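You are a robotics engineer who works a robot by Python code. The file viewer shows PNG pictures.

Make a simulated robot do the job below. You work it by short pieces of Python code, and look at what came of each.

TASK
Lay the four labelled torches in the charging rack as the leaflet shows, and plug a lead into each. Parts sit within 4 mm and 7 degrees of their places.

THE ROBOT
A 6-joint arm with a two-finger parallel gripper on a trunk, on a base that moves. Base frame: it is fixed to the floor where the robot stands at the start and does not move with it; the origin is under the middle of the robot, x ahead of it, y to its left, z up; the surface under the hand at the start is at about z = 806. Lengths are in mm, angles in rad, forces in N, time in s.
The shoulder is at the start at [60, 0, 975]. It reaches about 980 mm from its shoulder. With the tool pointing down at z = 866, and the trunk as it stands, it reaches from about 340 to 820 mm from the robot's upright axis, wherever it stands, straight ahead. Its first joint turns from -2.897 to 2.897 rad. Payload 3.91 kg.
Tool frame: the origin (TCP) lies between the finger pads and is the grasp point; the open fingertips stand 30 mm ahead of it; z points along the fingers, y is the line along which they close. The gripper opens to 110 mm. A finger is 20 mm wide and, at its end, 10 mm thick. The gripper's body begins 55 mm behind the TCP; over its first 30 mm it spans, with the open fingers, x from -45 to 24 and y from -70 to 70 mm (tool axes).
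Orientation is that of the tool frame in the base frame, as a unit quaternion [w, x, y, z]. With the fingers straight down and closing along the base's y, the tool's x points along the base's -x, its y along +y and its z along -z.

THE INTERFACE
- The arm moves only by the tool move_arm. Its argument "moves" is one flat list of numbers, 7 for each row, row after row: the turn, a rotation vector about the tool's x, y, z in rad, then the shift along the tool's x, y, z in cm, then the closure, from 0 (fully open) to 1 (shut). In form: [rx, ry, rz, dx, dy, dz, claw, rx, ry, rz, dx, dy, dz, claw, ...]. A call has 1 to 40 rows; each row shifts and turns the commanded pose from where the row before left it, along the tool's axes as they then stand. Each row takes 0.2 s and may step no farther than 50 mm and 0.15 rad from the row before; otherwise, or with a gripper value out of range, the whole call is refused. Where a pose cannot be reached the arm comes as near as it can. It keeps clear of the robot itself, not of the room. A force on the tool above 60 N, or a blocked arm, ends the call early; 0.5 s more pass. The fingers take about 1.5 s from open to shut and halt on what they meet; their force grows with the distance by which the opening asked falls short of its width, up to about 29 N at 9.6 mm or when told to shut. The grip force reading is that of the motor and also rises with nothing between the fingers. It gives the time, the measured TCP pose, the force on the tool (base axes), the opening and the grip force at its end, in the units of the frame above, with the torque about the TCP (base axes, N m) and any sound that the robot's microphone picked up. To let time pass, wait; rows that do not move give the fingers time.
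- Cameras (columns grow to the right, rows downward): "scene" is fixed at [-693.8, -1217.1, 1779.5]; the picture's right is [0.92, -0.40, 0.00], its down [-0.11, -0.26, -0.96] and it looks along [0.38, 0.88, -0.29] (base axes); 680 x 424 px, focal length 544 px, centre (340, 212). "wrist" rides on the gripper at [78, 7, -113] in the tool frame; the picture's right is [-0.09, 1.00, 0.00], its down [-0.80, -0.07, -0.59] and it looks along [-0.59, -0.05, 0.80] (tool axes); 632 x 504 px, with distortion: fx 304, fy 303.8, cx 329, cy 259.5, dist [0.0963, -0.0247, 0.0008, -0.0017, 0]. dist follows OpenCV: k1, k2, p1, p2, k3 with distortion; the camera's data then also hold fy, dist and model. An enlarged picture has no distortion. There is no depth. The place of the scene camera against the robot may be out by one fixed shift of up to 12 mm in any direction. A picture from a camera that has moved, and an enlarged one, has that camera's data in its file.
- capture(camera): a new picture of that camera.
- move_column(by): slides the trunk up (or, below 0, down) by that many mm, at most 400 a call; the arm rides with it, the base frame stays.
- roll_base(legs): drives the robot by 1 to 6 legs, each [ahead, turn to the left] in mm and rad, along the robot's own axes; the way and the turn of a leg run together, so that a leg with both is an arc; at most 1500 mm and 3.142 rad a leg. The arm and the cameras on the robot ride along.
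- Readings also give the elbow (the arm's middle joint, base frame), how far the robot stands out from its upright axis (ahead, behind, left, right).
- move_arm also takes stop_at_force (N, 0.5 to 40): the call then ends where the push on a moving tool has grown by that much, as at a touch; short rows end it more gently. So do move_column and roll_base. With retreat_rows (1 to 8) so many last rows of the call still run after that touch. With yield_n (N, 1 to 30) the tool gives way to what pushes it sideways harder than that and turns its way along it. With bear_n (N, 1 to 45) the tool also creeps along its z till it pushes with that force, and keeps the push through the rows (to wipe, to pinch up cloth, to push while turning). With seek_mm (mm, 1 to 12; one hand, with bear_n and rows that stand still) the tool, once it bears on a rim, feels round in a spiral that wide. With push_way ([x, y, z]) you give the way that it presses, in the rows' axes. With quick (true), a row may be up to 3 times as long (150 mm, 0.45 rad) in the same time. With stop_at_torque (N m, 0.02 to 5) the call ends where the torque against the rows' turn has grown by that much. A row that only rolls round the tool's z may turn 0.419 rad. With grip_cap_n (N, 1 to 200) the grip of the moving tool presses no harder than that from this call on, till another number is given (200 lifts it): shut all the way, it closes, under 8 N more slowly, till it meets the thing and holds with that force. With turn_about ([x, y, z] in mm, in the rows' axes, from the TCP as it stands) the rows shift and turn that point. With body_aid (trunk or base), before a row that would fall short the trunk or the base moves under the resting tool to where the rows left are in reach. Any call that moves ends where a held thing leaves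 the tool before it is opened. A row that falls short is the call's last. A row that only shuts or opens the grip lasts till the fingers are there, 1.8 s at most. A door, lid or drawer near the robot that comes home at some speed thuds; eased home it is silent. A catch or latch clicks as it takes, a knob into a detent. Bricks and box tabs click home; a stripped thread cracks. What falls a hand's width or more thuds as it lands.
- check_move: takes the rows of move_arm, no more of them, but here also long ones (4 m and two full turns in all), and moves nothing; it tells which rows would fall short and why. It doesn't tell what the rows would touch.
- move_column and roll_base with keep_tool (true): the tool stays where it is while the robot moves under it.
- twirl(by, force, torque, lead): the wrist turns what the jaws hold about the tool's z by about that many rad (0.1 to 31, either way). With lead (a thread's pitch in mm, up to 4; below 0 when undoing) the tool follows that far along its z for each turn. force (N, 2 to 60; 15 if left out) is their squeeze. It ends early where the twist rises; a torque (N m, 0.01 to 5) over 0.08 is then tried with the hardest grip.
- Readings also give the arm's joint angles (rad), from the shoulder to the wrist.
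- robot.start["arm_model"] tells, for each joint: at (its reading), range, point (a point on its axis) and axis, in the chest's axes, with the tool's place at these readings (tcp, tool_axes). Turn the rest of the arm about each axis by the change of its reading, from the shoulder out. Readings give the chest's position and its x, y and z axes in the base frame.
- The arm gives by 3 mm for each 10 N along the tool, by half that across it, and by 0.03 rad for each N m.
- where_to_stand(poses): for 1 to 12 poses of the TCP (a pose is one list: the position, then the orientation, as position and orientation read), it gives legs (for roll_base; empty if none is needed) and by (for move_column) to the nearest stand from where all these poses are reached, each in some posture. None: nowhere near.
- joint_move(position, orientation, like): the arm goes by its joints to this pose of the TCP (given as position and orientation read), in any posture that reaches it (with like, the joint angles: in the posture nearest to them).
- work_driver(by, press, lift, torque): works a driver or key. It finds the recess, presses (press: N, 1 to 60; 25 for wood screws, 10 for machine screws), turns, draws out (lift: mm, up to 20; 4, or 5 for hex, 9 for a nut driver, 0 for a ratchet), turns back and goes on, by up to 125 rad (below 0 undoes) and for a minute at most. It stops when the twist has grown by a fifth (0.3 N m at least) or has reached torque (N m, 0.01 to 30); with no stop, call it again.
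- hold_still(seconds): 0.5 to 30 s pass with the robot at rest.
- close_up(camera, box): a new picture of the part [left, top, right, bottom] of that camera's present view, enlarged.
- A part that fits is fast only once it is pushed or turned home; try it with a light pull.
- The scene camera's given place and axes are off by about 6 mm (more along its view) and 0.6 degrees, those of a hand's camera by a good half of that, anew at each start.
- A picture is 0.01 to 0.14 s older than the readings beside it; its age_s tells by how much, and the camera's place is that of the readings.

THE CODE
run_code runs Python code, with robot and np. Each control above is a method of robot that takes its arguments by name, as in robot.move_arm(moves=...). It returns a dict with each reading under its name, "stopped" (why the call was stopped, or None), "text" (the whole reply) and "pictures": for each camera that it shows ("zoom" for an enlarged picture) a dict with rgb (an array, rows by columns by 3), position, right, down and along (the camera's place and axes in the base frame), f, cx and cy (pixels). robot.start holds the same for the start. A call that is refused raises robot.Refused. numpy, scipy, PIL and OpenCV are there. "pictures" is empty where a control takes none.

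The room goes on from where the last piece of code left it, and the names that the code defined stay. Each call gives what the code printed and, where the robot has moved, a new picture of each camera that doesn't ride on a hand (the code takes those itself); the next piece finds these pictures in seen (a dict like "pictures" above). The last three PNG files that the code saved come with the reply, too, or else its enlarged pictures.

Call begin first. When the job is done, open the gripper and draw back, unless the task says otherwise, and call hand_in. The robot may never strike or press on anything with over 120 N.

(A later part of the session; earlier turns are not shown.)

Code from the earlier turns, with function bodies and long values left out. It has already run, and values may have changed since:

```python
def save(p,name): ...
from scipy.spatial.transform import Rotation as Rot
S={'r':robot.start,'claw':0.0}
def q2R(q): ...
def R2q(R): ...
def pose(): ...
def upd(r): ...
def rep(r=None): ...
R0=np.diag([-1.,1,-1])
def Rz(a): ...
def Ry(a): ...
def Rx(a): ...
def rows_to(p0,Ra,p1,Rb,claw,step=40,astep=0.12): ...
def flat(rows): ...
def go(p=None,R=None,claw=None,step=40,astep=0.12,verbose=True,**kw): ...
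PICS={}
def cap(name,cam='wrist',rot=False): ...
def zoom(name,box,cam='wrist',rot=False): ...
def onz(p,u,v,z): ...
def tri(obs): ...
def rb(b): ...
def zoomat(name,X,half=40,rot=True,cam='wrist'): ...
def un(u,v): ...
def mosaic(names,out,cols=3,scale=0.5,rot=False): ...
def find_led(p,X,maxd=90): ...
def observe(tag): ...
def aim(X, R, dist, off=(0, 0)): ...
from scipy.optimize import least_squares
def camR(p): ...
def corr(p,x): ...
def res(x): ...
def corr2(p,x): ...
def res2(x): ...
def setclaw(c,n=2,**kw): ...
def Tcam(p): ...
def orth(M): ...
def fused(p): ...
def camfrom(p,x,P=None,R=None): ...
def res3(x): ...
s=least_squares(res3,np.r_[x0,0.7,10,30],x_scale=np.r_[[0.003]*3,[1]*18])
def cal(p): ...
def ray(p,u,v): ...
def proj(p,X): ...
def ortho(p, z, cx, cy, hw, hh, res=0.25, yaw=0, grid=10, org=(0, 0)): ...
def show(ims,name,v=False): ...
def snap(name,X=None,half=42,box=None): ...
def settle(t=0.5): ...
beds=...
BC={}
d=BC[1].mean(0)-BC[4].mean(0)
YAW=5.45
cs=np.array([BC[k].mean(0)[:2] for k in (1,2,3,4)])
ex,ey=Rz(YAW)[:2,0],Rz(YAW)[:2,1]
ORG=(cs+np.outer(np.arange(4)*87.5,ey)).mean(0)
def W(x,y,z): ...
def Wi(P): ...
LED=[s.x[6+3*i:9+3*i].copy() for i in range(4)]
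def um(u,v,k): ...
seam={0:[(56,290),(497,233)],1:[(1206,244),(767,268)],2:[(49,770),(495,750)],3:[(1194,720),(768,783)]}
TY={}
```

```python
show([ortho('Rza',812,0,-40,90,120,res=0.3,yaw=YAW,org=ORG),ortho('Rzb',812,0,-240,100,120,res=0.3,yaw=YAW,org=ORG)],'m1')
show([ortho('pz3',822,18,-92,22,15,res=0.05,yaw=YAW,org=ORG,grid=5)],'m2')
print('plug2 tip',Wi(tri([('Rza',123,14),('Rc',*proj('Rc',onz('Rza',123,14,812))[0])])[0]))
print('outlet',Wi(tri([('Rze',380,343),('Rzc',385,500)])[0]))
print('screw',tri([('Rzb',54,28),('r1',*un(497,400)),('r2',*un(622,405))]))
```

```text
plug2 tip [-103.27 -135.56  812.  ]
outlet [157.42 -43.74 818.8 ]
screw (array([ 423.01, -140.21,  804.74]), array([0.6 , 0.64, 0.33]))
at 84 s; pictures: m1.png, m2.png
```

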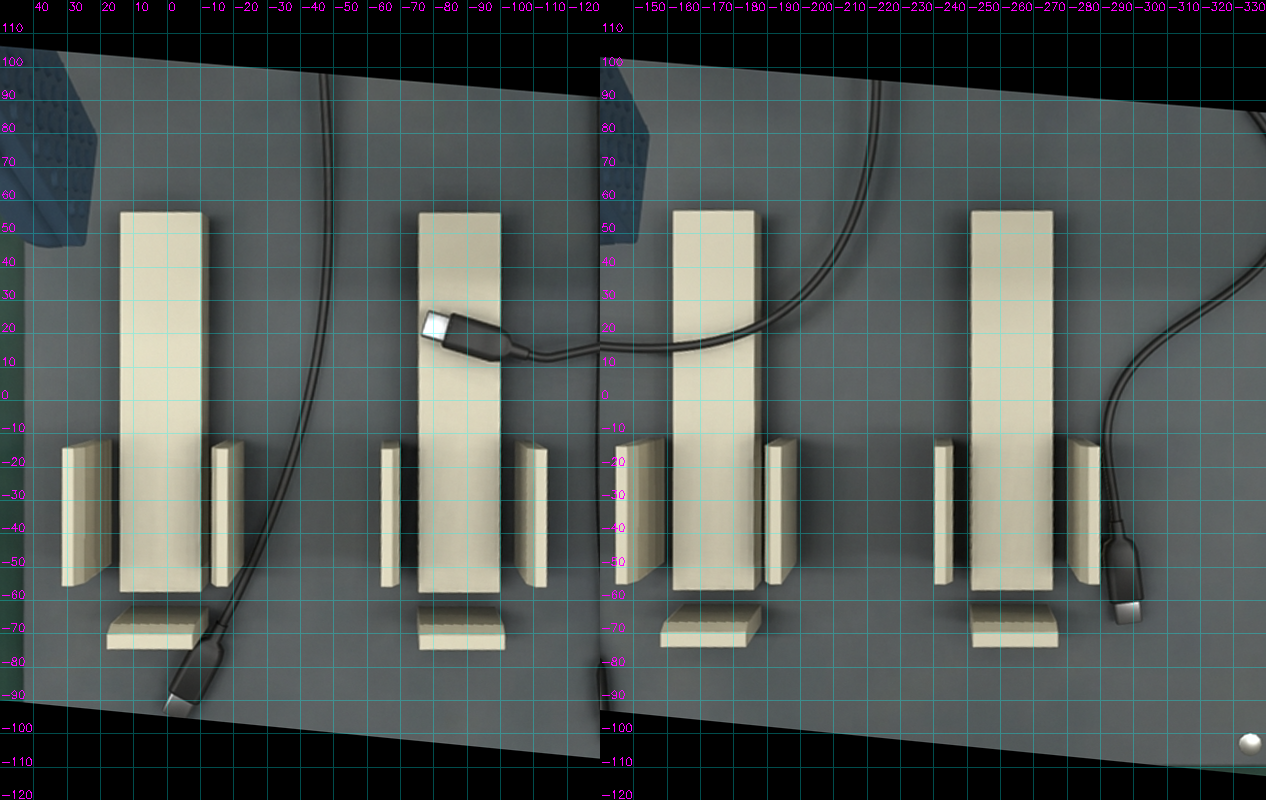

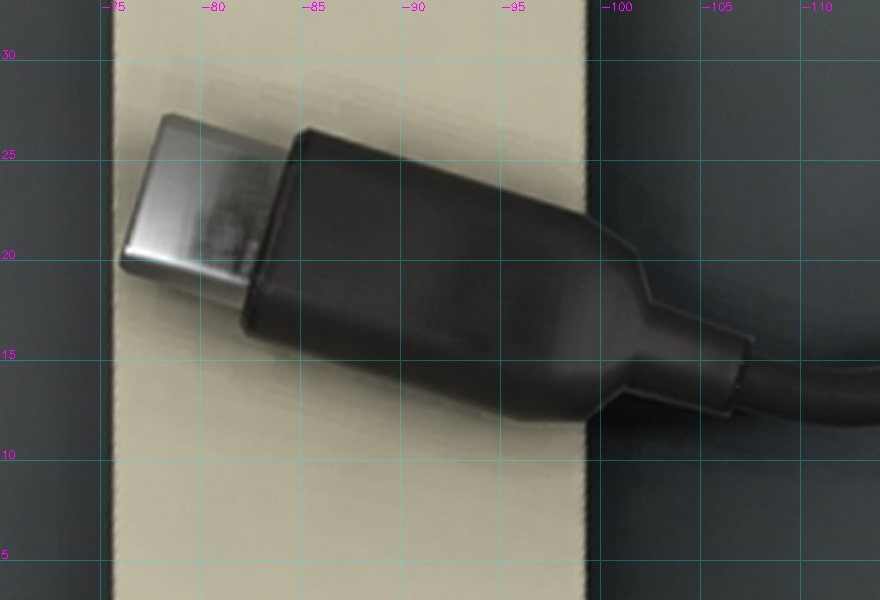

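```python
def rel(dp,drv=(0,0,0),n=1,claw=None,**kw):
    # shift dp (base axes, mm) and turn drv (base axes, deg) in n rows
    if claw is not None: S['claw']=claw
    P,R=pose(); Rb=Rot.from_rotvec(np.radians(drv)).as_matrix()@R
    rv=Rot.from_matrix(R.T@Rb).as_rotvec(); rows=[]; Rc=R.copy()
    for i in range(n):
        rows.append(list(rv/n)+list(Rc.T@np.array(dp,float)/n/10)+[S['claw']]); Rc=Rc@Rot.from_rotvec(rv/n).as_matrix()
    return upd(robot.move_arm(moves=flat(rows),**kw))
p0=snap('tmp',LED[0]); b0=find_led(p0,LED[0]); uv=proj(snap('tmp2'),LED[0])[0]; box=[uv[0]-53,uv[1]-42,uv[0]+53,uv[1]+42]
ref=snap('ref',box=box); b0=find_led(ref,LED[0]); X0=onz('ref',b0[0],b0[1],852.3); cum=np.zeros(3); Pst=fused(ref)[0]
for d in [(0.3,0,0),(0.3,0,0),(0.3,0,0),(-0.3,0,0),(-0.3,0,0),(-0.3,0,0),(0,0.3,0),(0,0.3,0),(0,0.3,0),(0,-0.3,0),(0,-0.3,0),(0,-0.3,0),(0,5,0),(0,-5,0),(5,0,0),(-5,0,0),(0,0,30),(0,0,-30),(0,-40,0),(0,40,0)]:
    rel(d); settle(); cum+=d
    p=snap('tmp',box=box); b=find_led(p,LED[0])
    if b: print(cum,'vis',(X0-onz('ref',b[0],b[1],852.3))[:2],'tcp',pose()[0]-Pst,'fused',fused(p)[0]-Pst,S['r']['joint angles'])
```

```text
[0.3 0.  0. ] vis [0.11 0.02] tcp [ 0.23  0.16 -0.23] fused [ 0.09  0.05 -0.05] [-0.67, 0.539, 0.0, 1.468, 0.173, 1.403, 0.532]
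[0.6 0.  0. ] vis [0.12 0.01] tcp [ 0.23  0.16 -0.23] fused [ 0.09 -0.   -0.05] [-0.67, 0.539, 0.0, 1.468, 0.173, 1.403, 0.532]
[0.9 0.  0. ] vis [-0.14 -0.82] tcp [-0.07 -1.94  2.37] fused [-0.06 -1.22  1.75] [-0.67, 0.538, 0.0, 1.471, 0.173, 1.401, 0.531]
[0.6 0.  0. ] vis [-0.17 -0.82] tcp [-0.07 -1.94  2.27] fused [-0.06 -1.22  1.7 ] [-0.67, 0.538, 0.0, 1.471, 0.173, 1.401, 0.531]
[0.3 0.  0. ] vis [-0.17 -0.82] tcp [-0.07 -1.94  2.27] fused [-0.06 -1.22  1.7 ] [-0.67, 0.538, 0.0, 1.471, 0.173, 1.401, 0.531]
[-0.  0.  0.] vis [-0.16 -0.81] tcp [-0.07 -1.94  2.27] fused [-0.06 -1.22  1.7 ] [-0.67, 0.538, 0.0, 1.471, 0.173, 1.401, 0.531]
[-0.   0.3  0. ] vis [-0.16 -0.81] tcp [-0.07 -1.94  2.27] fused [-0.06 -1.22  1.7 ] [-0.67, 0.538, 0.0, 1.471, 0.173, 1.401, 0.531]
[-0.   0.6  0. ] vis [-0.97 -0.38] tcp [-0.87 -0.54 -0.23] fused [-0.95  0.06  0.4 ] [-0.672, 0.538, 0.0, 1.473, 0.173, 1.4, 0.532]
[-0.   0.9  0. ] vis [-0.95 -0.37] tcp [-0.87 -0.44 -0.23] fused [-0.9   0.11  0.4 ] [-0.672, 0.538, 0.0, 1.473, 0.173, 1.4, 0.532]
[-0.   0.6  0. ] vis [-0.95 -0.38] tcp [-0.87 -0.54 -0.23] fused [-0.9   0.06  0.35] [-0.672, 0.538, 0.0, 1.473, 0.173, 1.4, 0.532]
[-0.   0.3  0. ] vis [-0.95 -0.38] tcp [-0.87 -0.54 -0.23] fused [-0.9   0.06  0.35] [-0.672, 0.538, 0.0, 1.473, 0.173, 1.4, 0.532]
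[-0. -0.  0.] vis [-0.58 -0.81] tcp [-0.27 -1.24  0.17] fused [-0.45 -0.54  0.35] [-0.67, 0.538, 0.0, 1.473, 0.173, 1.4, 0.531]
[-0.  5.  0.] vis [-0.18  3.5 ] tcp [-0.47  3.36 -1.63] fused [-1.15  3.61 -0.9 ] [-0.675, 0.546, 0.0, 1.461, 0.175, 1.403, 0.538]
[-0.  0.  0.] vis [-0.51 -1.51] tcp [-0.77 -0.64 -0.03] fused [-0.86 -1.17 -0.37] [-0.67, 0.538, 0.0, 1.475, 0.173, 1.398, 0.531]
[5. 0. 0.] vis [ 4.47 -1.2 ] tcp [ 4.93  0.06 -0.73] fused [ 4.53 -0.99 -0.31] [-0.665, 0.548, 0.0, 1.459, 0.171, 1.405, 0.527]
[0. 0. 0.] vis [ 0.14 -1.36] tcp [-0.67 -1.44 -1.53] fused [-0.75 -1.14 -1.17] [-0.668, 0.539, 0.0, 1.473, 0.173, 1.398, 0.531]
[ 0.  0. 30.] vis [-0.16 -1.24] tcp [-1.27 -0.94 29.77] fused [-0.91 -0.54 30.38] [-0.67, 0.515, 0.0, 1.428, 0.171, 1.468, 0.543]
[0. 0. 0.] vis [ 0.66 -0.68] tcp [-0.67 -0.44  1.37] fused [-0.43 -0.53  1.29] [-0.67, 0.539, 0.0, 1.468, 0.173, 1.403, 0.531]
[  0. -40.   0.] vis [  2.04 -39.23] tcp [  0.83 -38.74  -0.03] fused [  1.07 -38.8   -0.35] [-0.614, 0.489, 0.0, 1.559, 0.159, 1.374, 0.475]
[0. 0. 0.] vis [-0.82 -0.32] tcp [-0.17  0.06 -1.23] fused [-0.99 -0.49 -0.77] [-0.672, 0.539, 0.0, 1.475, 0.173, 1.396, 0.532]
at 103 s; pictures: scene, 313_zoom.png, 316_zoom.png, 319_zoom.png
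```

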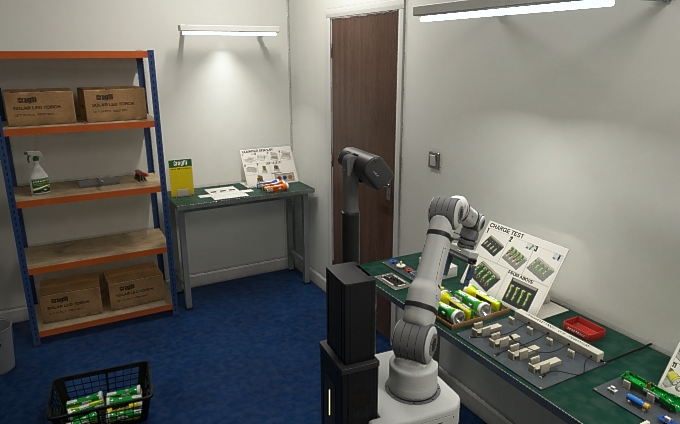

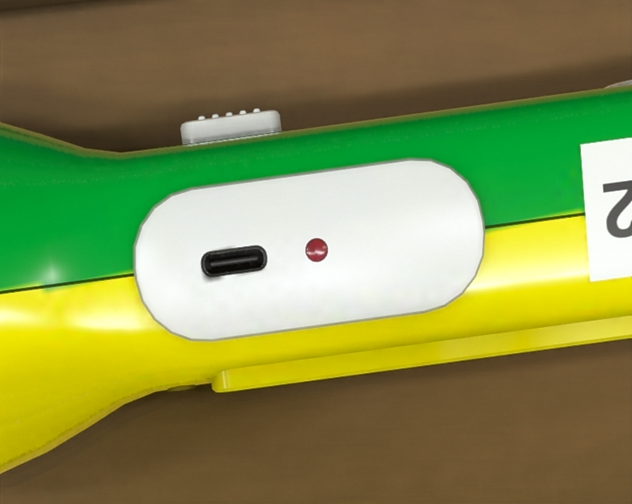

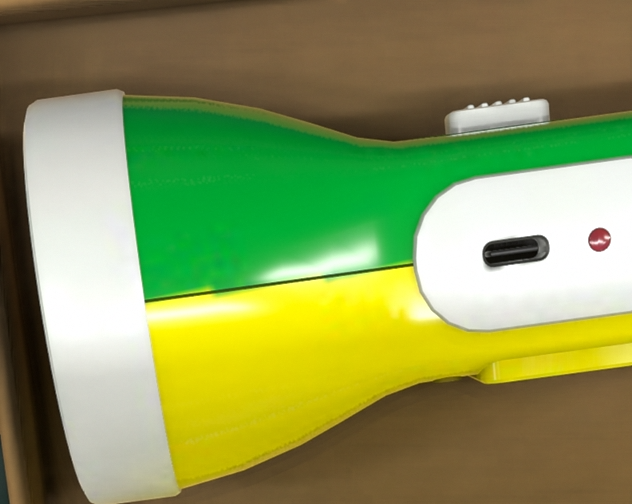

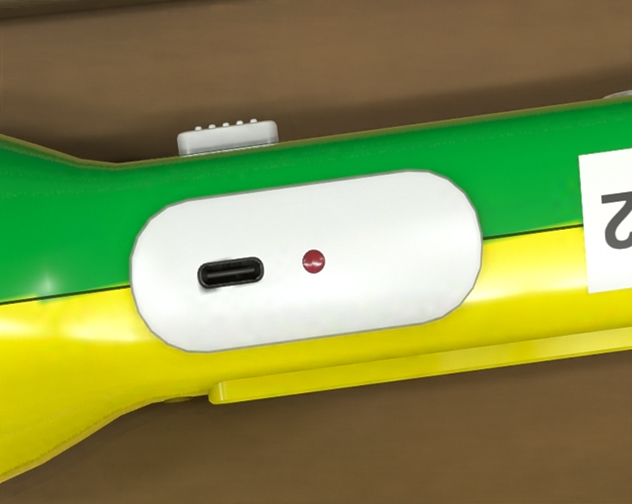

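```python
def pickpose(F,head,a,sc,zs):
    # F: plug front-face centre (base xy), head: heading of plug tip in base deg
    d=Rz(head)[:,0]; R=Rz(head-180)@Ry(a)@R0
    Cn=np.r_[F[:2],zs]-sc*d
    return Cn-R@np.array([-10,0,30.]),R
def chk(P,R,p0=None):
    p0,Ra=pose()
    rv=Rot.from_matrix(Ra.T@R).as_rotvec()
    rows=rows_to(p0,Ra,P,R,S['claw'],step=50,astep=0.15)
    return robot.check_move(moves=flat(rows[:40]))['text'][:400]
go(W(0,-100,1000),Rz(YAW)@R0,verbose=False)
AM=robot.start['arm_model']
def fk(q,chest=np.array([0,0,975.])):
    P=np.array(AM['tcp'],float); R=np.array(AM['tool_axes'],float).T
    for j in range(6,-1,-1):
        ax=np.array(AM['axis'][j],float)
        if not ax.any(): continue
        M=Rot.from_rotvec(ax/np.linalg.norm(ax)*(q[j]-AM['at'][j])).as_matrix(); pt=np.array(AM['point'][j])
        P=pt+M@(P-pt); R=M@R
    return P+chest,R
def ik(P,R,q0=None,chest=np.array([0,0,975.])):
    q0=np.array(S['r']['joint angles'] if q0 is None else q0,float); idx=[0,1,3,4,5,6]
    def f(x):
        q=q0.copy(); q[idx]=x; p,r=fk(q,chest); return np.r_[p-P,200*Rot.from_matrix(r@R.T).as_rotvec()]
    s=least_squares(f,q0[idx]); q=q0.copy(); q[idx]=s.x; return q,np.linalg.norm(s.fun)
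print(fk(S['r']['joint angles'])[0],pose()[0])
P,R=pickpose(W(21.5,-83.5,0),72.8+YAW,42,13.5,819); print('p3',P,ik(P,R),chk(P,R))
for k in range(4):
    P,R=pickpose(W(-92,-43.75-87.5*k,0),180+YAW,42,13.5,809); print('pick',k,P,ik(P,R),ik(P,R,chest=np.array([0,0,1125.]))[0],chk(P,R))
for k in range(4):
  for side in (-90,90):
    R=Rz(YAW+side)@Ry(-48)@R0; P=W(45,-87.5*k,870)-R@[0,0,30]; print('ins',k,side,P,R[:,2],ik(P,R)[0],ik(P,R,chest=np.array([0,0,1125.]))[0],chk(P,R)[:80])
```

```text
[ 504.42  104.14 1002.13] [ 504.1  104.4 1002.8]
p3 [520.62  98.63 847.99] (array([0.08, 0.5 , 0.  , 2.15, 1.17, 0.81, 0.71]), np.float64(1.6456207393591622e-13)) every row is in reach
pick 0 [435.2  155.5  837.99] (array([-0.32,  0.69,  0.  ,  1.8 ,  0.15,  1.38,  0.14]), np.float64(2.2116387367403852e-13)) [-0.32  0.99  0.    1.74  0.16  1.14  0.1 ] every row is in reach
pick 1 [443.51  68.4  837.99] (array([-0.16,  0.67,  0.  ,  1.84,  0.04,  1.37,  0.04]), np.float64(1.542147242313846e-13)) [-0.16  0.97  0.    1.78  0.04  1.12  0.03] every row is in reach
pick 2 [451.82 -18.71 837.99] (array([ 0.01,  0.67,  0.  ,  1.83, -0.07,  1.37, -0.06]), np.float64(8.37486192127636e-14)) [ 0.01  0.98  0.    1.77 -0.08  1.12 -0.04] every row is in reach
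pick 3 [ 460.13 -105.81  837.99] (array([ 0.17,  0.7 ,  0.  ,  1.78, -0.18,  1.39, -0.17]), np.float64(2.1626719397811933e-12)) [ 0.17  1.    0.    1.72 -0.19  1.15 -0.12] every row is in reach
ins 0 -90 [539.29 231.78 890.07] [ 0.07 -0.74 -0.67] [-0.69  0.75  0.    1.54 -0.67  1.44  2.46] [-0.69  1.01  0.    1.52 -0.7   1.26  2.62] every row is in reach
ins 0 90 [543.52 187.39 890.07] [-0.07  0.74 -0.67] [-0.07  0.55  0.    1.93  1.05  1.03 -2.34] [-0.07  0.86  0.    1.9   1.23  0.91 -2.66] every row is in reach
ins 1 -90 [547.6  144.67 890.07] [ 0.07 -0.74 -0.67] [-0.56  0.66  0.    1.72 -0.76  1.32  2.45] [-0.56  0.94  0.    1.69 -0.82  1.14  2.64] every row is in reach
ins 1 90 [551.83 100.29 890.07] [-0.07  0.74 -0.67] [ 0.1   0.57  0.    1.89  0.94  1.13 -2.39] [ 0.1   0.87  0.    1.87  1.08  0.98 -2.66] every row is in reach
ins 2 -90 [555.91  57.57 890.07] [ 0.07 -0.74 -0.67] [-0.41  0.6   0.    1.84 -0.86  1.2   2.42] [-0.41  0.89  0.    1.82 -0.96  1.04  2.66] every row is in reach
ins 2 90 [560.14  13.18 890.07] [-0.07  0.74 -0.67] [ 0.26  0.61  0.    1.81  0.83  1.23 -2.43] [ 0.26  0.9   0.    1.79  0.92  1.06 -2.65] every row is in reach
ins 3 -90 [564.22 -29.54 890.07] [ 0.07 -0.74 -0.67] [-0.24  0.56  0.    1.91 -0.97  1.1   2.38] [-0.24  0.87  0.    1.89 -1.12  0.96  2.66] every row is in reach
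ins 3 90 [568.45 -73.92 890.07] [-0.07  0.74 -0.67] [ 0.41  0.68  0.    1.68  0.73  1.35 -2.45] [ 0.41  0.95  0.    1.65  0.79  1.17 -2.63] every row is in reach
at 104 s; pictures: scene
```

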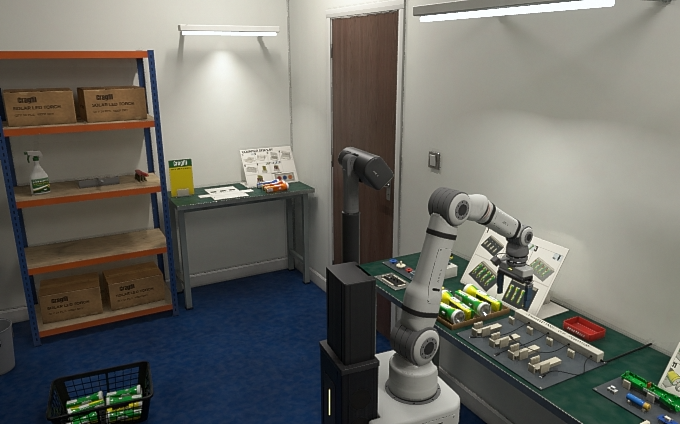

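```python
for n in ['Ra','Rb','Rc','Rd','Re','Rf','T0','T1','T2','T3']:
    p=PICS[n]; a,A=fk(p['joints']); b,B=fused(p); print(n,a-b,np.degrees(Rot.from_matrix(A@B.T).as_rotvec()))
S['CP'],S['CR']=pose()
def meas():
    p=robot.capture(camera='wrist')['pictures']['wrist']; p['tcp']=pose(); return fused(p)
def blend(k):
    P,R=meas(); S['CP']=S['CP']+k*(P-S['CP']); S['CR']=Rot.from_rotvec(k*Rot.from_matrix(R@S['CR'].T).as_rotvec()).as_matrix()@S['CR']
def runrows(rows,k=0.0,**kw):
    for i in range(0,len(rows),40):
        ch=rows[i:i+40]
        r=upd(robot.move_arm(moves=flat(ch),**kw))
        if r['stopped']:
            blend(1.0); return r
        for w in ch:
            S['CP']=S['CP']+S['CR']@np.array(w[3:6])*10; S['CR']=S['CR']@Rot.from_rotvec(w[:3]).as_matrix()
    if k: blend(k)
    return r
def go(p=None,R=None,claw=None,step=40,astep=0.12,verbose=True,k=0.2,**kw):
    p0,Ra=S['CP'],S['CR']
    p=p0 if p is None else np.array(p,float); R=Ra if R is None else R
    if claw is not None: S['claw']=claw
    r=runrows(rows_to(p0,Ra,p,R,S['claw'],step,astep),k=k,**kw)
    if verbose:
        p1,R1=meas(); rep(r); print('   err',p1-p,np.degrees(Rot.from_matrix(R1@R.T).as_rotvec()))
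    return r
def gap(g,**kw):
    r=setclaw(float(np.clip(1-g/110,0,1)),**kw); return r
gap(24)
F3=W(21.5,-83.5,0); H3=72.8+YAW
P,R=pickpose(F3,H3,42,13.5,819)
go(P+[0,0,90],R,verbose=False)
go(P+[0,0,25],R)
snap('a1'); snap('a1z',np.r_[F3[:2],822],half=60)
mosaic(['a1','a1z'],'m1',cols=2,scale=1)
```

```text
Ra [ 0.22 -0.02  0.65] [ 0.05 -0.07  0.03]
Rb [-0.5  -0.61  0.86] [ 0.01 -0.07 -0.07]
Rc [-0.44 -0.32 -0.37] [-0.11  0.09 -0.1 ]
Rd [-0.57 -0.7   0.87] [0.04 0.04 0.04]
Re [-0.4  -0.28  1.44] [ 0.05 -0.01 -0.02]
Rf [ 0.08  0.4  -0.27] [-0.04  0.05 -0.  ]
T0 [-0.19 -0.12  0.45] [ 0.11 -0.01 -0.  ]
T1 [-0.15  0.14 -0.16] [-0.06  0.06 -0.15]
T2 [-0.67 -0.75 -0.28] [-0.11  0.09 -0.08]
T3 [-0.48  1.07 -0.93] [ 0.05 -0.03  0.02]
t 110.8 p [521.0, 96.9, 870.2] q [-0.226, 0.723, 0.59, 0.278] F [-0.9, 0.0, -0.5] T [0.02, -0.02, 0.02] gap 24.3 gf 0.1 stop None
   err [ 0.18 -1.55 -2.55] [-0.03 -0.18  0.19]
at 111 s; pictures: scene, m1.png
```

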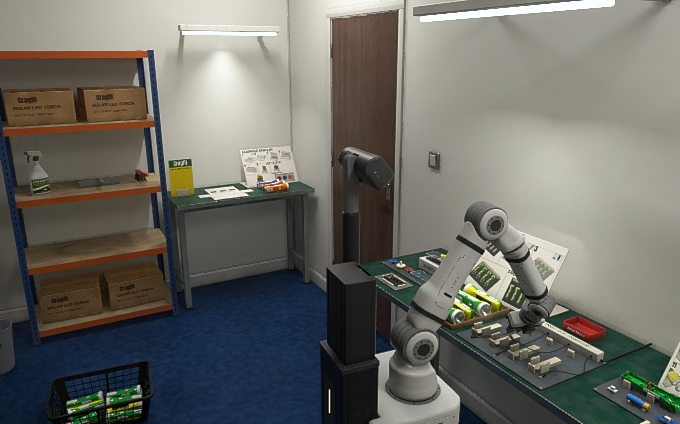

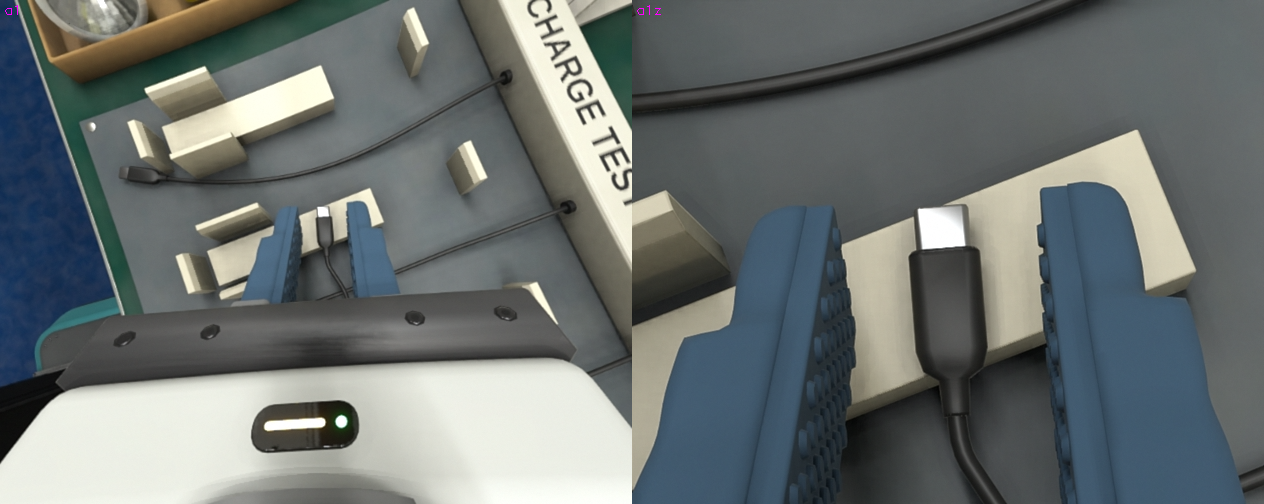

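```python
_fused=fused
def fused(p):
    P,R=_fused(p)
    if p.get('joints') is not None:
        a,A=fk(p['joints']); a=a+[0.3,0.1,-0.2]
        if np.linalg.norm(a-P)<2.5: return 0.55*a+0.45*P, orth(0.5*A+0.5*R)
    return P,R
def meas():
    p=robot.capture(camera='wrist')['pictures']['wrist']; p['tcp']=pose(); p['joints']=S['r']['joint angles']; return fused(p)
def plugpose(n,fl,fr,rl,rr,z):
    a,b,c,d=[onz(n,*u,z) for u in (fl,fr,rl,rr)]
    F=(a+b)/2; B=(c+d)/2; dd=F-B
    print('F',F,Wi(F),'w',np.linalg.norm(a-b),'len',np.linalg.norm(dd),'head',np.degrees(np.arctan2(dd[1],dd[0])))
    return F,np.degrees(np.arctan2(dd[1],dd[0]))
PICS['a1z'].pop('cal',None)
F3,H3=plugpose('a1z',(909-632,251),(979-632,246),(917-632,348),(987-632,343),823.5)
print(H3,72.8+YAW)
def down(dist,thr=3.0,step=0.5,dirn=(0,0,-1)):
    n=int(np.ceil(dist/step)); d=S['CR'].T@np.array(dirn,float)*dist/n/10
    r=runrows([[0,0,0,*d,S['claw']]]*n,stop_at_force=thr); rep(r); return r
P,R=pickpose(F3,H3,42,13.5,819)
gap(19)
go(P+[0,0,12],R); go(P+[0,0,5],R)
r=down(8,thr=2.5)
Pm,Rm=meas(); print('corner',Pm+Rm@[-10,0,30]); settle(); rep()
snap('a2z',np.r_[F3[:2],822],half=45); mosaic(['a2z'],'m1',cols=1,scale=1)
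```

```text
F [525.82 124.7  823.5 ] [ 21.42 -83.02 823.5 ] w 10.410120304684023 len 14.585744108080755 head 79.13106391497502
79.13106391497502 78.25
t 112.2 p [521.5, 95.4, 856.8] q [-0.231, 0.72, 0.594, 0.274] F [0.4, 0.4, -0.4] T [0.0, -0.02, -0.01] gap 19.1 gf 0.1 stop None
   err [ 0.8  -2.03 -3.3 ] [0.19 0.33 0.09]
t 112.8 p [522.2, 98.7, 851.1] q [-0.228, 0.719, 0.595, 0.277] F [0.1, -0.1, -0.4] T [-0.02, 0.0, -0.02] gap 19.1 gf 0.2 stop None
   err [ 1.23  0.27 -2.3 ] [ 0.03 -0.03  0.04]
t 115.8 p [521.3, 100.7, 848.7] q [-0.228, 0.719, 0.595, 0.277] F [1.0, 0.6, 0.7] T [0.01, 0.03, 0.03] gap 19.2 gf 0.1 stop stopped in row 13: the force on the tool changed by as much as was asked; the commanded pose now lies on the row's line, as far along as the tool got
corner [523.76 113.21 818.8 ]
t 116.3 p [521.3, 100.7, 848.7] q [-0.228, 0.719, 0.595, 0.277] F [-1.1, -0.5, 0.2] T [0.02, -0.01, 0.01] gap 19.2 gf 0.0 stop None
at 116 s; pictures: scene, m1.png
```

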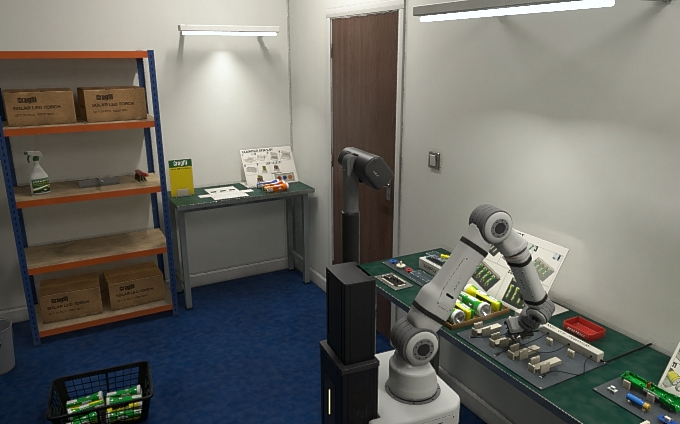

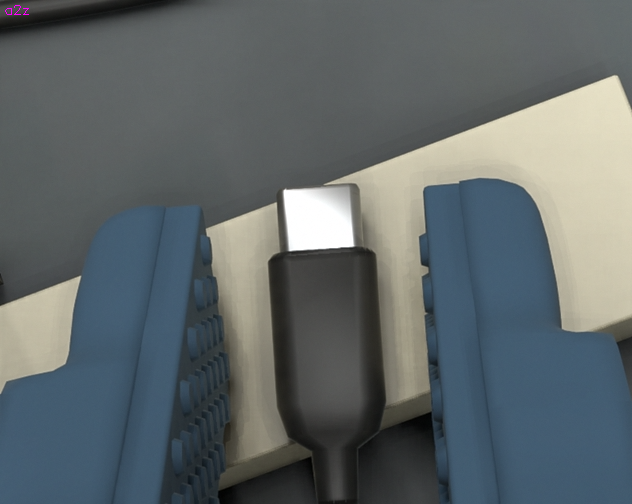

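```python
r=setclaw(1.0,n=2); rep(); settle(); rep()
BOX=None
P,R=pose(); p=snap('tmp'); uv=proj(p,P+R@[0,0,32])[0]; print(uv)
BOX=[int(uv[0]-53),int(uv[1]-47),int(uv[0]-53)+106,int(uv[1]-47)+84]
snap('a3z',box=BOX)
go(S['CP']+[0,0,35],step=15); settle()
snap('a4z',box=BOX); snap('a4')
mosaic(['a3z','a4z'],'m1',cols=2,scale=1)
zoomat('s1',pose()[0],35,rot=False,cam='scene')
```

```text
t 117.0 p [521.2, 100.6, 848.7] q [-0.229, 0.719, 0.595, 0.277] F [-1.2, -0.8, 0.4] T [-0.04, 0.03, 0.07] gap 9.5 gf 29.3 stop None
t 117.5 p [521.2, 100.6, 848.7] q [-0.229, 0.719, 0.595, 0.277] F [-0.3, 0.5, 1.0] T [0.01, 0.01, 0.02] gap 9.5 gf 29.2 stop None
[322.71 218.49]
t 118.5 p [521.4, 98.9, 881.8] q [-0.228, 0.72, 0.595, 0.277] F [-0.1, 0.7, 0.2] T [0.01, 0.04, -0.01] gap 9.5 gf 29.2 stop None
   err [-0.22 -0.51 -0.91] [-0.07 -0.02 -0.05]
at 119 s; pictures: scene, m1.png, s1.png
```

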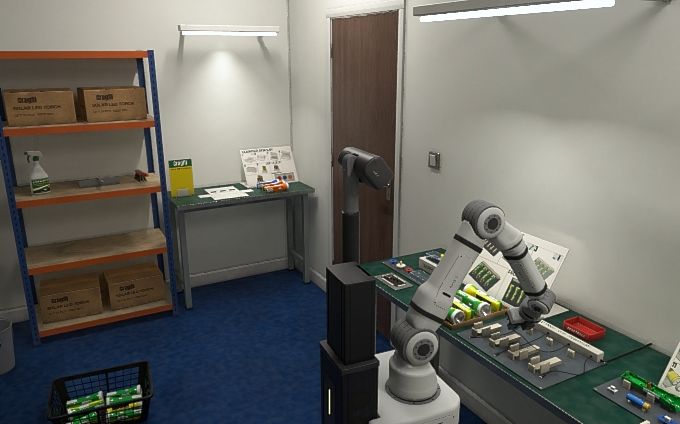

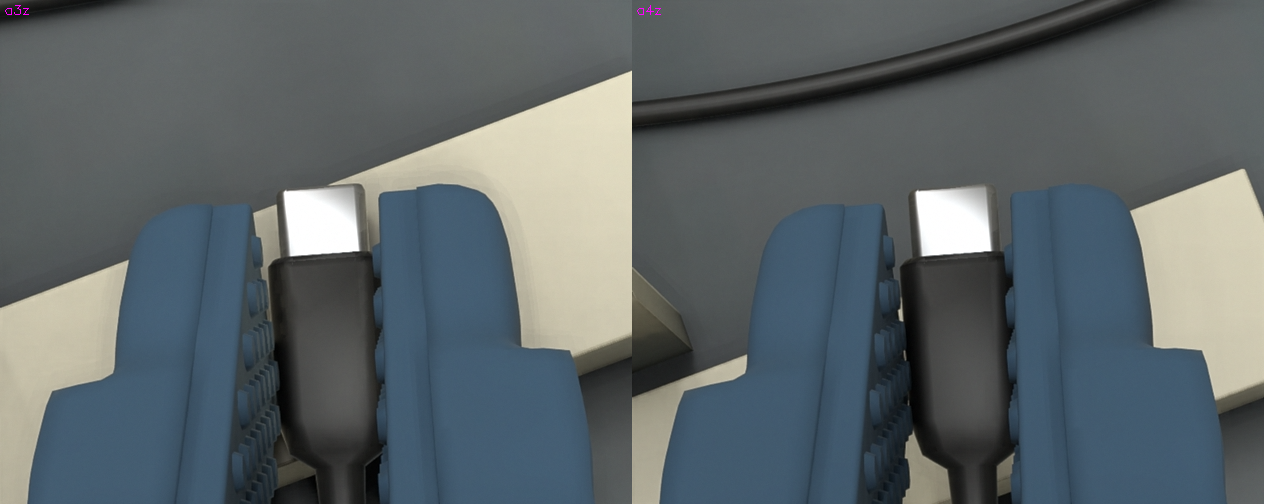

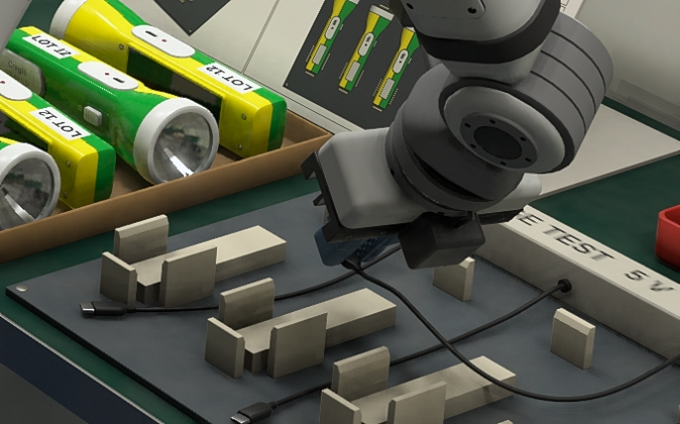

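```python
def pp(x,y,h,z,a=42,sc=11.7): return pickpose(W(x,y,0),h+YAW,a,sc,z)
for x,y,h,z in [(-5,-110,100,865),(-45,-150,135,865),(-70,-195,165,862),(-82,-218.75,180,850),(-90,-218.75,180,825)]:
    r=go(*pp(x,y,h,z),step=15,astep=0.1,verbose=False); rep()
    if r['stopped']: break
snap('a5'); snap('a5z',box=BOX); mosaic(['a5','a5z'],'m1',cols=2,scale=1)
zoomat('s1',W(20,-218,850),45,rot=False,cam='scene')
```

```text
t 120.5 p [507.1, 70.5, 894.3] q [-0.286, 0.564, 0.744, 0.215] F [-0.4, -0.4, 0.8] T [0.03, 0.0, 0.02] gap 9.5 gf 29.0 stop None
t 122.3 p [484.9, 35.9, 895.2] q [-0.339, 0.317, 0.878, 0.12] F [-0.2, 0.0, 0.1] T [0.01, -0.03, 0.0] gap 9.5 gf 29.1 stop None
t 124.0 p [468.9, -0.3, 892.7] q [-0.36, 0.079, 0.929, 0.027] F [0.2, 0.5, 1.0] T [-0.02, 0.04, -0.01] gap 9.5 gf 28.7 stop None
t 125.0 p [459.1, -19.1, 878.6] q [-0.358, -0.045, 0.933, -0.016] F [0.4, 0.4, -0.1] T [0.0, -0.01, 0.0] gap 9.5 gf 28.8 stop None
t 125.9 p [452.8, -18.7, 853.1] q [-0.359, -0.045, 0.932, -0.016] F [0.3, -0.3, 0.2] T [0.01, 0.01, -0.01] gap 9.5 gf 28.9 stop None
at 126 s; pictures: scene, m1.png, s1.png
```

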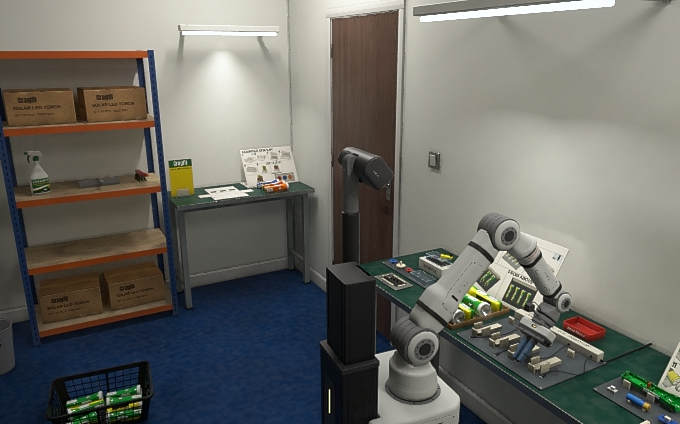

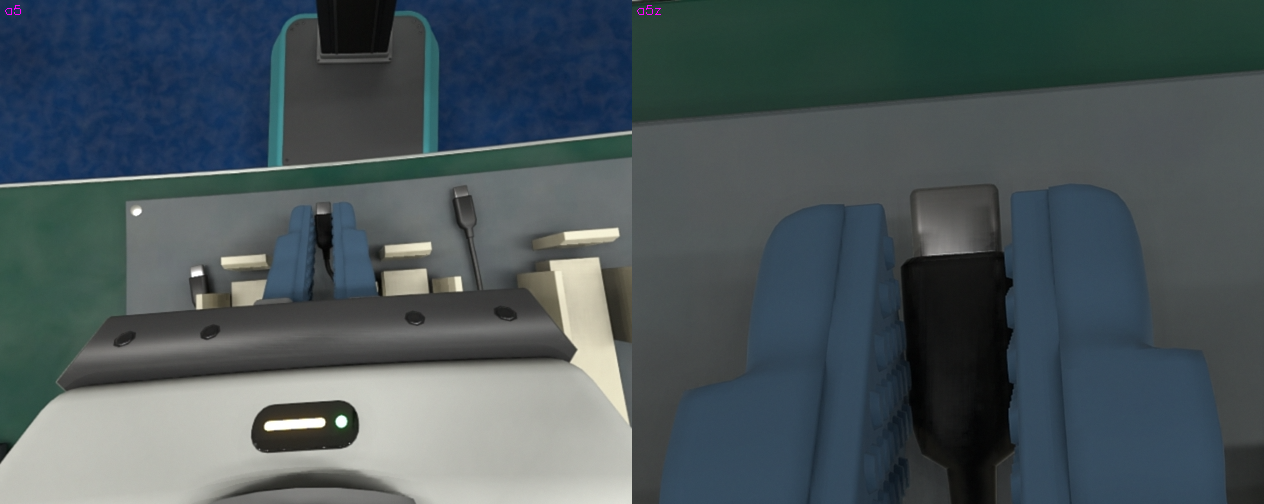

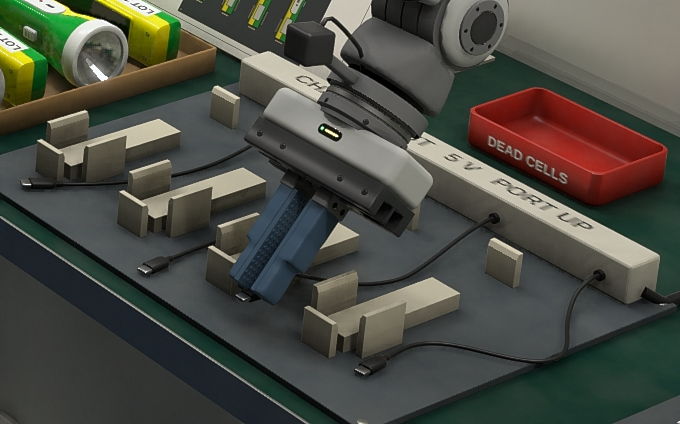

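```python
go(*pp(-95,-218.75,180,814),step=6)
r=down(12,thr=2.5)
Pm,Rm=meas(); print('corner',Wi(Pm+Rm@[-10,0,30]))
snap('a6z',box=BOX)
gap(17); settle(); snap('a7z',box=BOX)
go(S['CP']-S['CR'][:,2]*15+[0,0,15],step=10); settle(); snap('a8z',box=BOX); snap('a8')
mosaic(['a6z','a7z','a8z','a8'],'m1',cols=2,scale=1)
zoomat('s1',W(20,-218,850),45,rot=False,cam='scene')
```

```text
t 126.8 p [446.6, -19.8, 842.8] q [-0.359, -0.045, 0.932, -0.016] F [0.1, 0.5, 0.0] T [-0.02, -0.02, 0.02] gap 9.5 gf 28.6 stop None
   err [-0.18 -0.25 -0.8 ] [0.08 0.06 0.03]
t 131.5 p [446.3, -19.5, 835.3] q [-0.359, -0.045, 0.932, -0.015] F [0.2, 0.3, 1.7] T [0.0, 0.0, 0.01] gap 9.5 gf 29.0 stop stopped in row 21: the force on the tool changed by as much as was asked; the commanded pose now lies on the row's line, as far along as the tool got
corner [ -84.19 -218.81  805.8 ]
t 134.0 p [456.0, -18.6, 861.5] q [-0.359, -0.045, 0.932, -0.015] F [1.0, 0.5, -0.7] T [0.02, -0.01, 0.03] gap 16.7 gf 0.0 stop None
   err [-0.11  0.27 -0.12] [-0.   -0.02  0.  ]
at 134 s; pictures: scene, m1.png, s1.png
```

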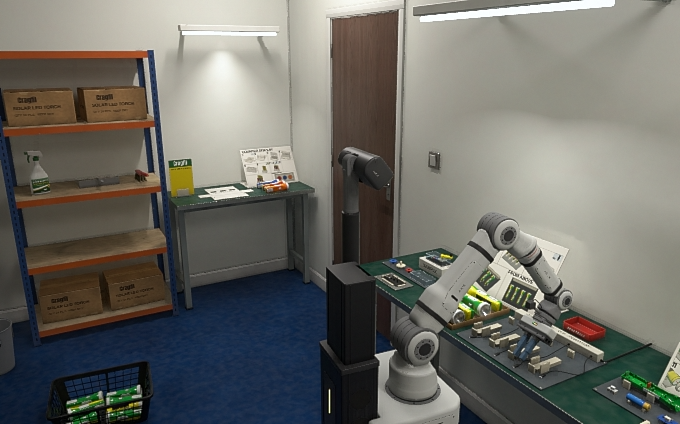

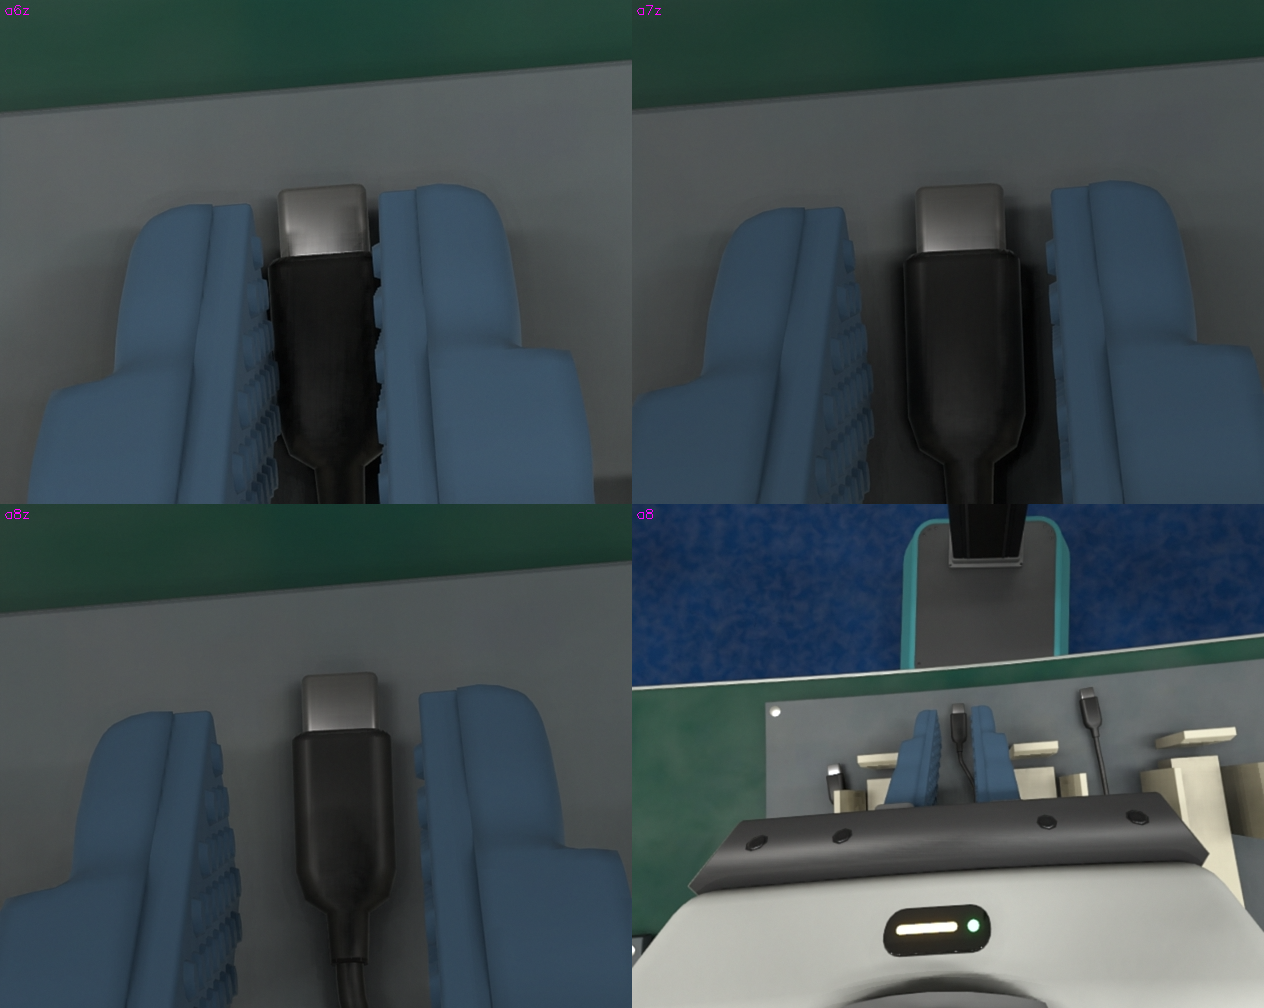

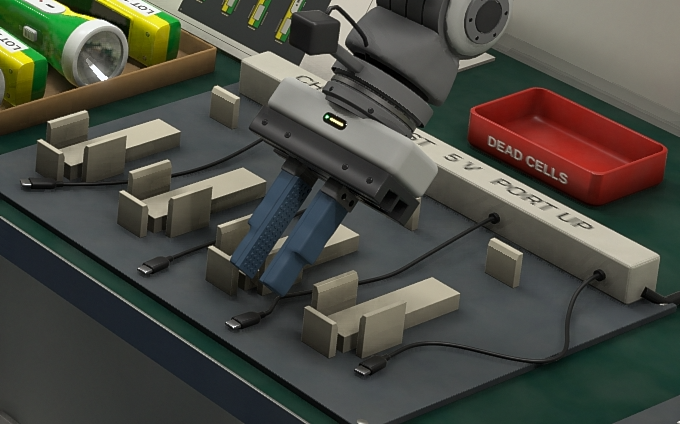

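```python
ZP=806.0
go(S['CP']+[0,0,60],verbose=False)
R=Rz(YAW)@Ry(15)@R0
go(aim(W(-50,-290,810),R,230,(-6,0)),R,claw=0.3,verbose=False); settle(); snap('b4',W(-50,-290,810),half=70)
go(aim(W(20,-230,810),R,330,(0,0)),R,claw=0,verbose=False); settle(); snap('b5')
go(aim(W(-75,-15,810),R,230,(-6,0)),R,verbose=False); settle(); snap('b1',W(-75,-15,810),half=70)
show([ortho('b4',810,-50,-290,30,40,res=0.1,yaw=YAW,org=ORG,grid=5),ortho('b1',810,-75,-10,30,40,res=0.1,yaw=YAW,org=ORG,grid=5)],'m1')
show([ortho('b5',808,25,-200,170,150,res=0.4,yaw=YAW,org=ORG,grid=20)],'m2')
```

```text
at 142 s; pictures: scene, m1.png, m2.png
```

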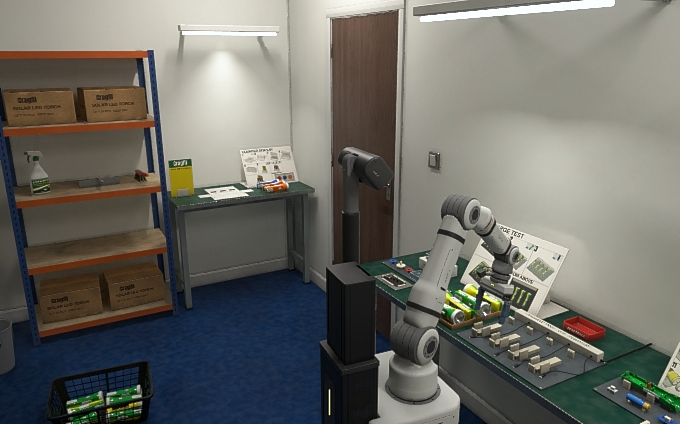

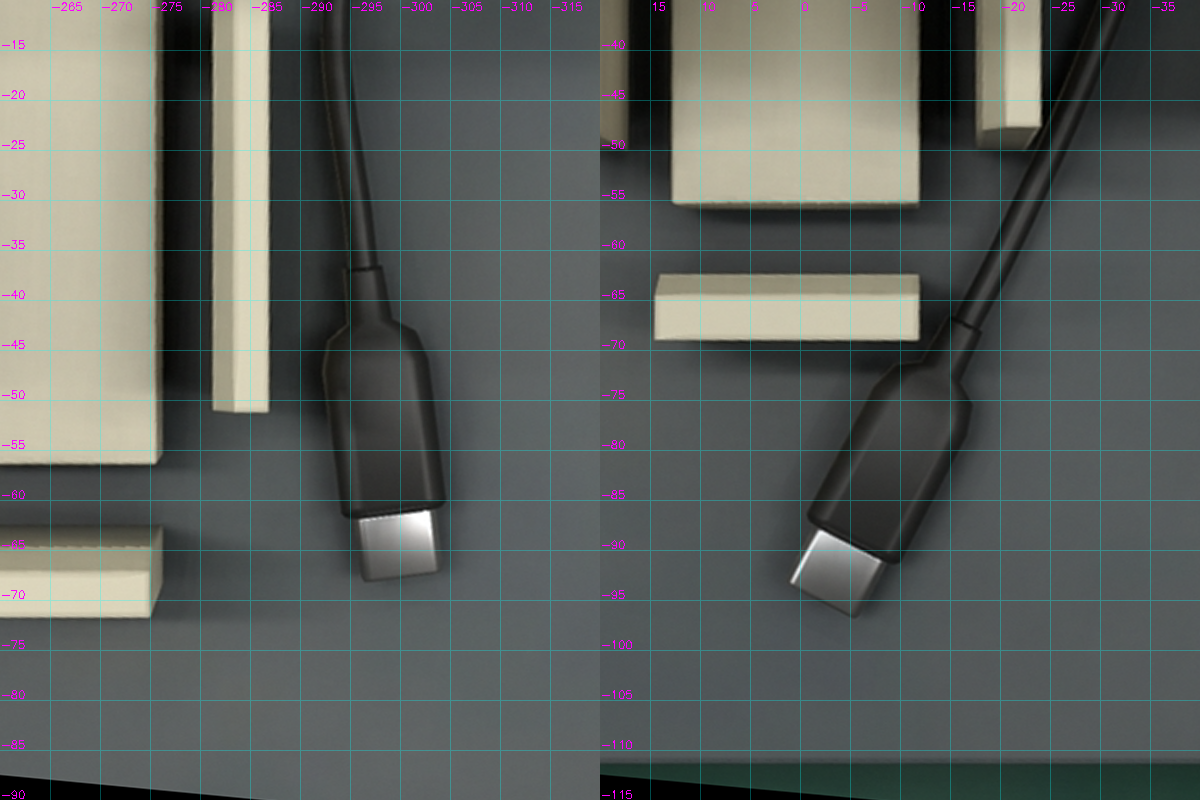

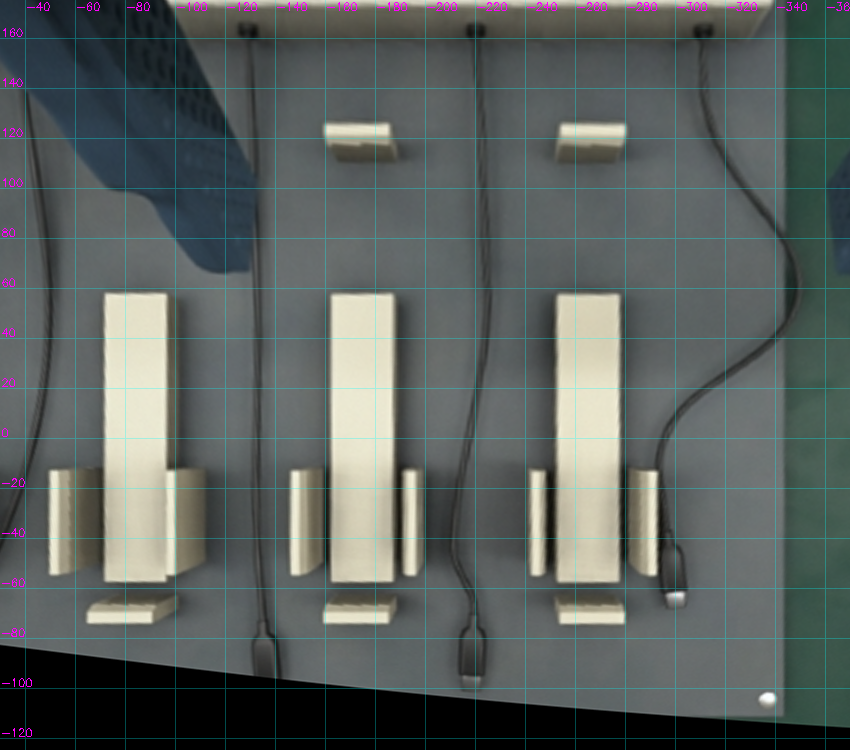

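```python
gap(17)
P,R=pickpose(W(-88.8,-5.3,0),154.1+YAW,0,9,ZP)
go(P+[0,0,60],R,verbose=False); go(P+[0,0,34],R)
go(P+[0,0,6],R,step=3,stop_at_force=3)
snap('c1z',box=BOX)
r=down(9,thr=2.5)
Pm,Rm=meas(); print('corner',Wi(Pm+Rm@[-10,0,30]))
snap('c2z',box=BOX); mosaic(['c1z','c2z'],'m1',cols=2,scale=1)
```

```text
t 145.9 p [408.5, 192.2, 867.5] q [0.0, 0.176, 0.984, -0.002] F [0.0, -0.5, -0.9] T [-0.01, 0.02, 0.01] gap 16.8 gf 0.1 stop None
   err [ 1.07 -0.15 -1.7 ] [-0.3   0.05  0.07]
t 148.3 p [408.4, 191.7, 841.6] q [0.0, 0.176, 0.984, -0.002] F [0.0, -0.2, -0.3] T [0.0, -0.01, 0.03] gap 16.8 gf 0.1 stop None
   err [ 0.91 -0.73 -0.58] [-0.28  0.    0.11]
t 151.7 p [408.7, 191.4, 836.4] q [0.0, 0.176, 0.984, -0.002] F [-1.0, -0.3, 0.5] T [0.04, 0.0, -0.03] gap 16.8 gf 0.0 stop stopped in row 14: the force on the tool changed by as much as was asked; the commanded pose now lies on the row's line, as far along as the tool got
corner [-79.88 -10.28 805.64]
at 152 s; pictures: scene, m1.png
```

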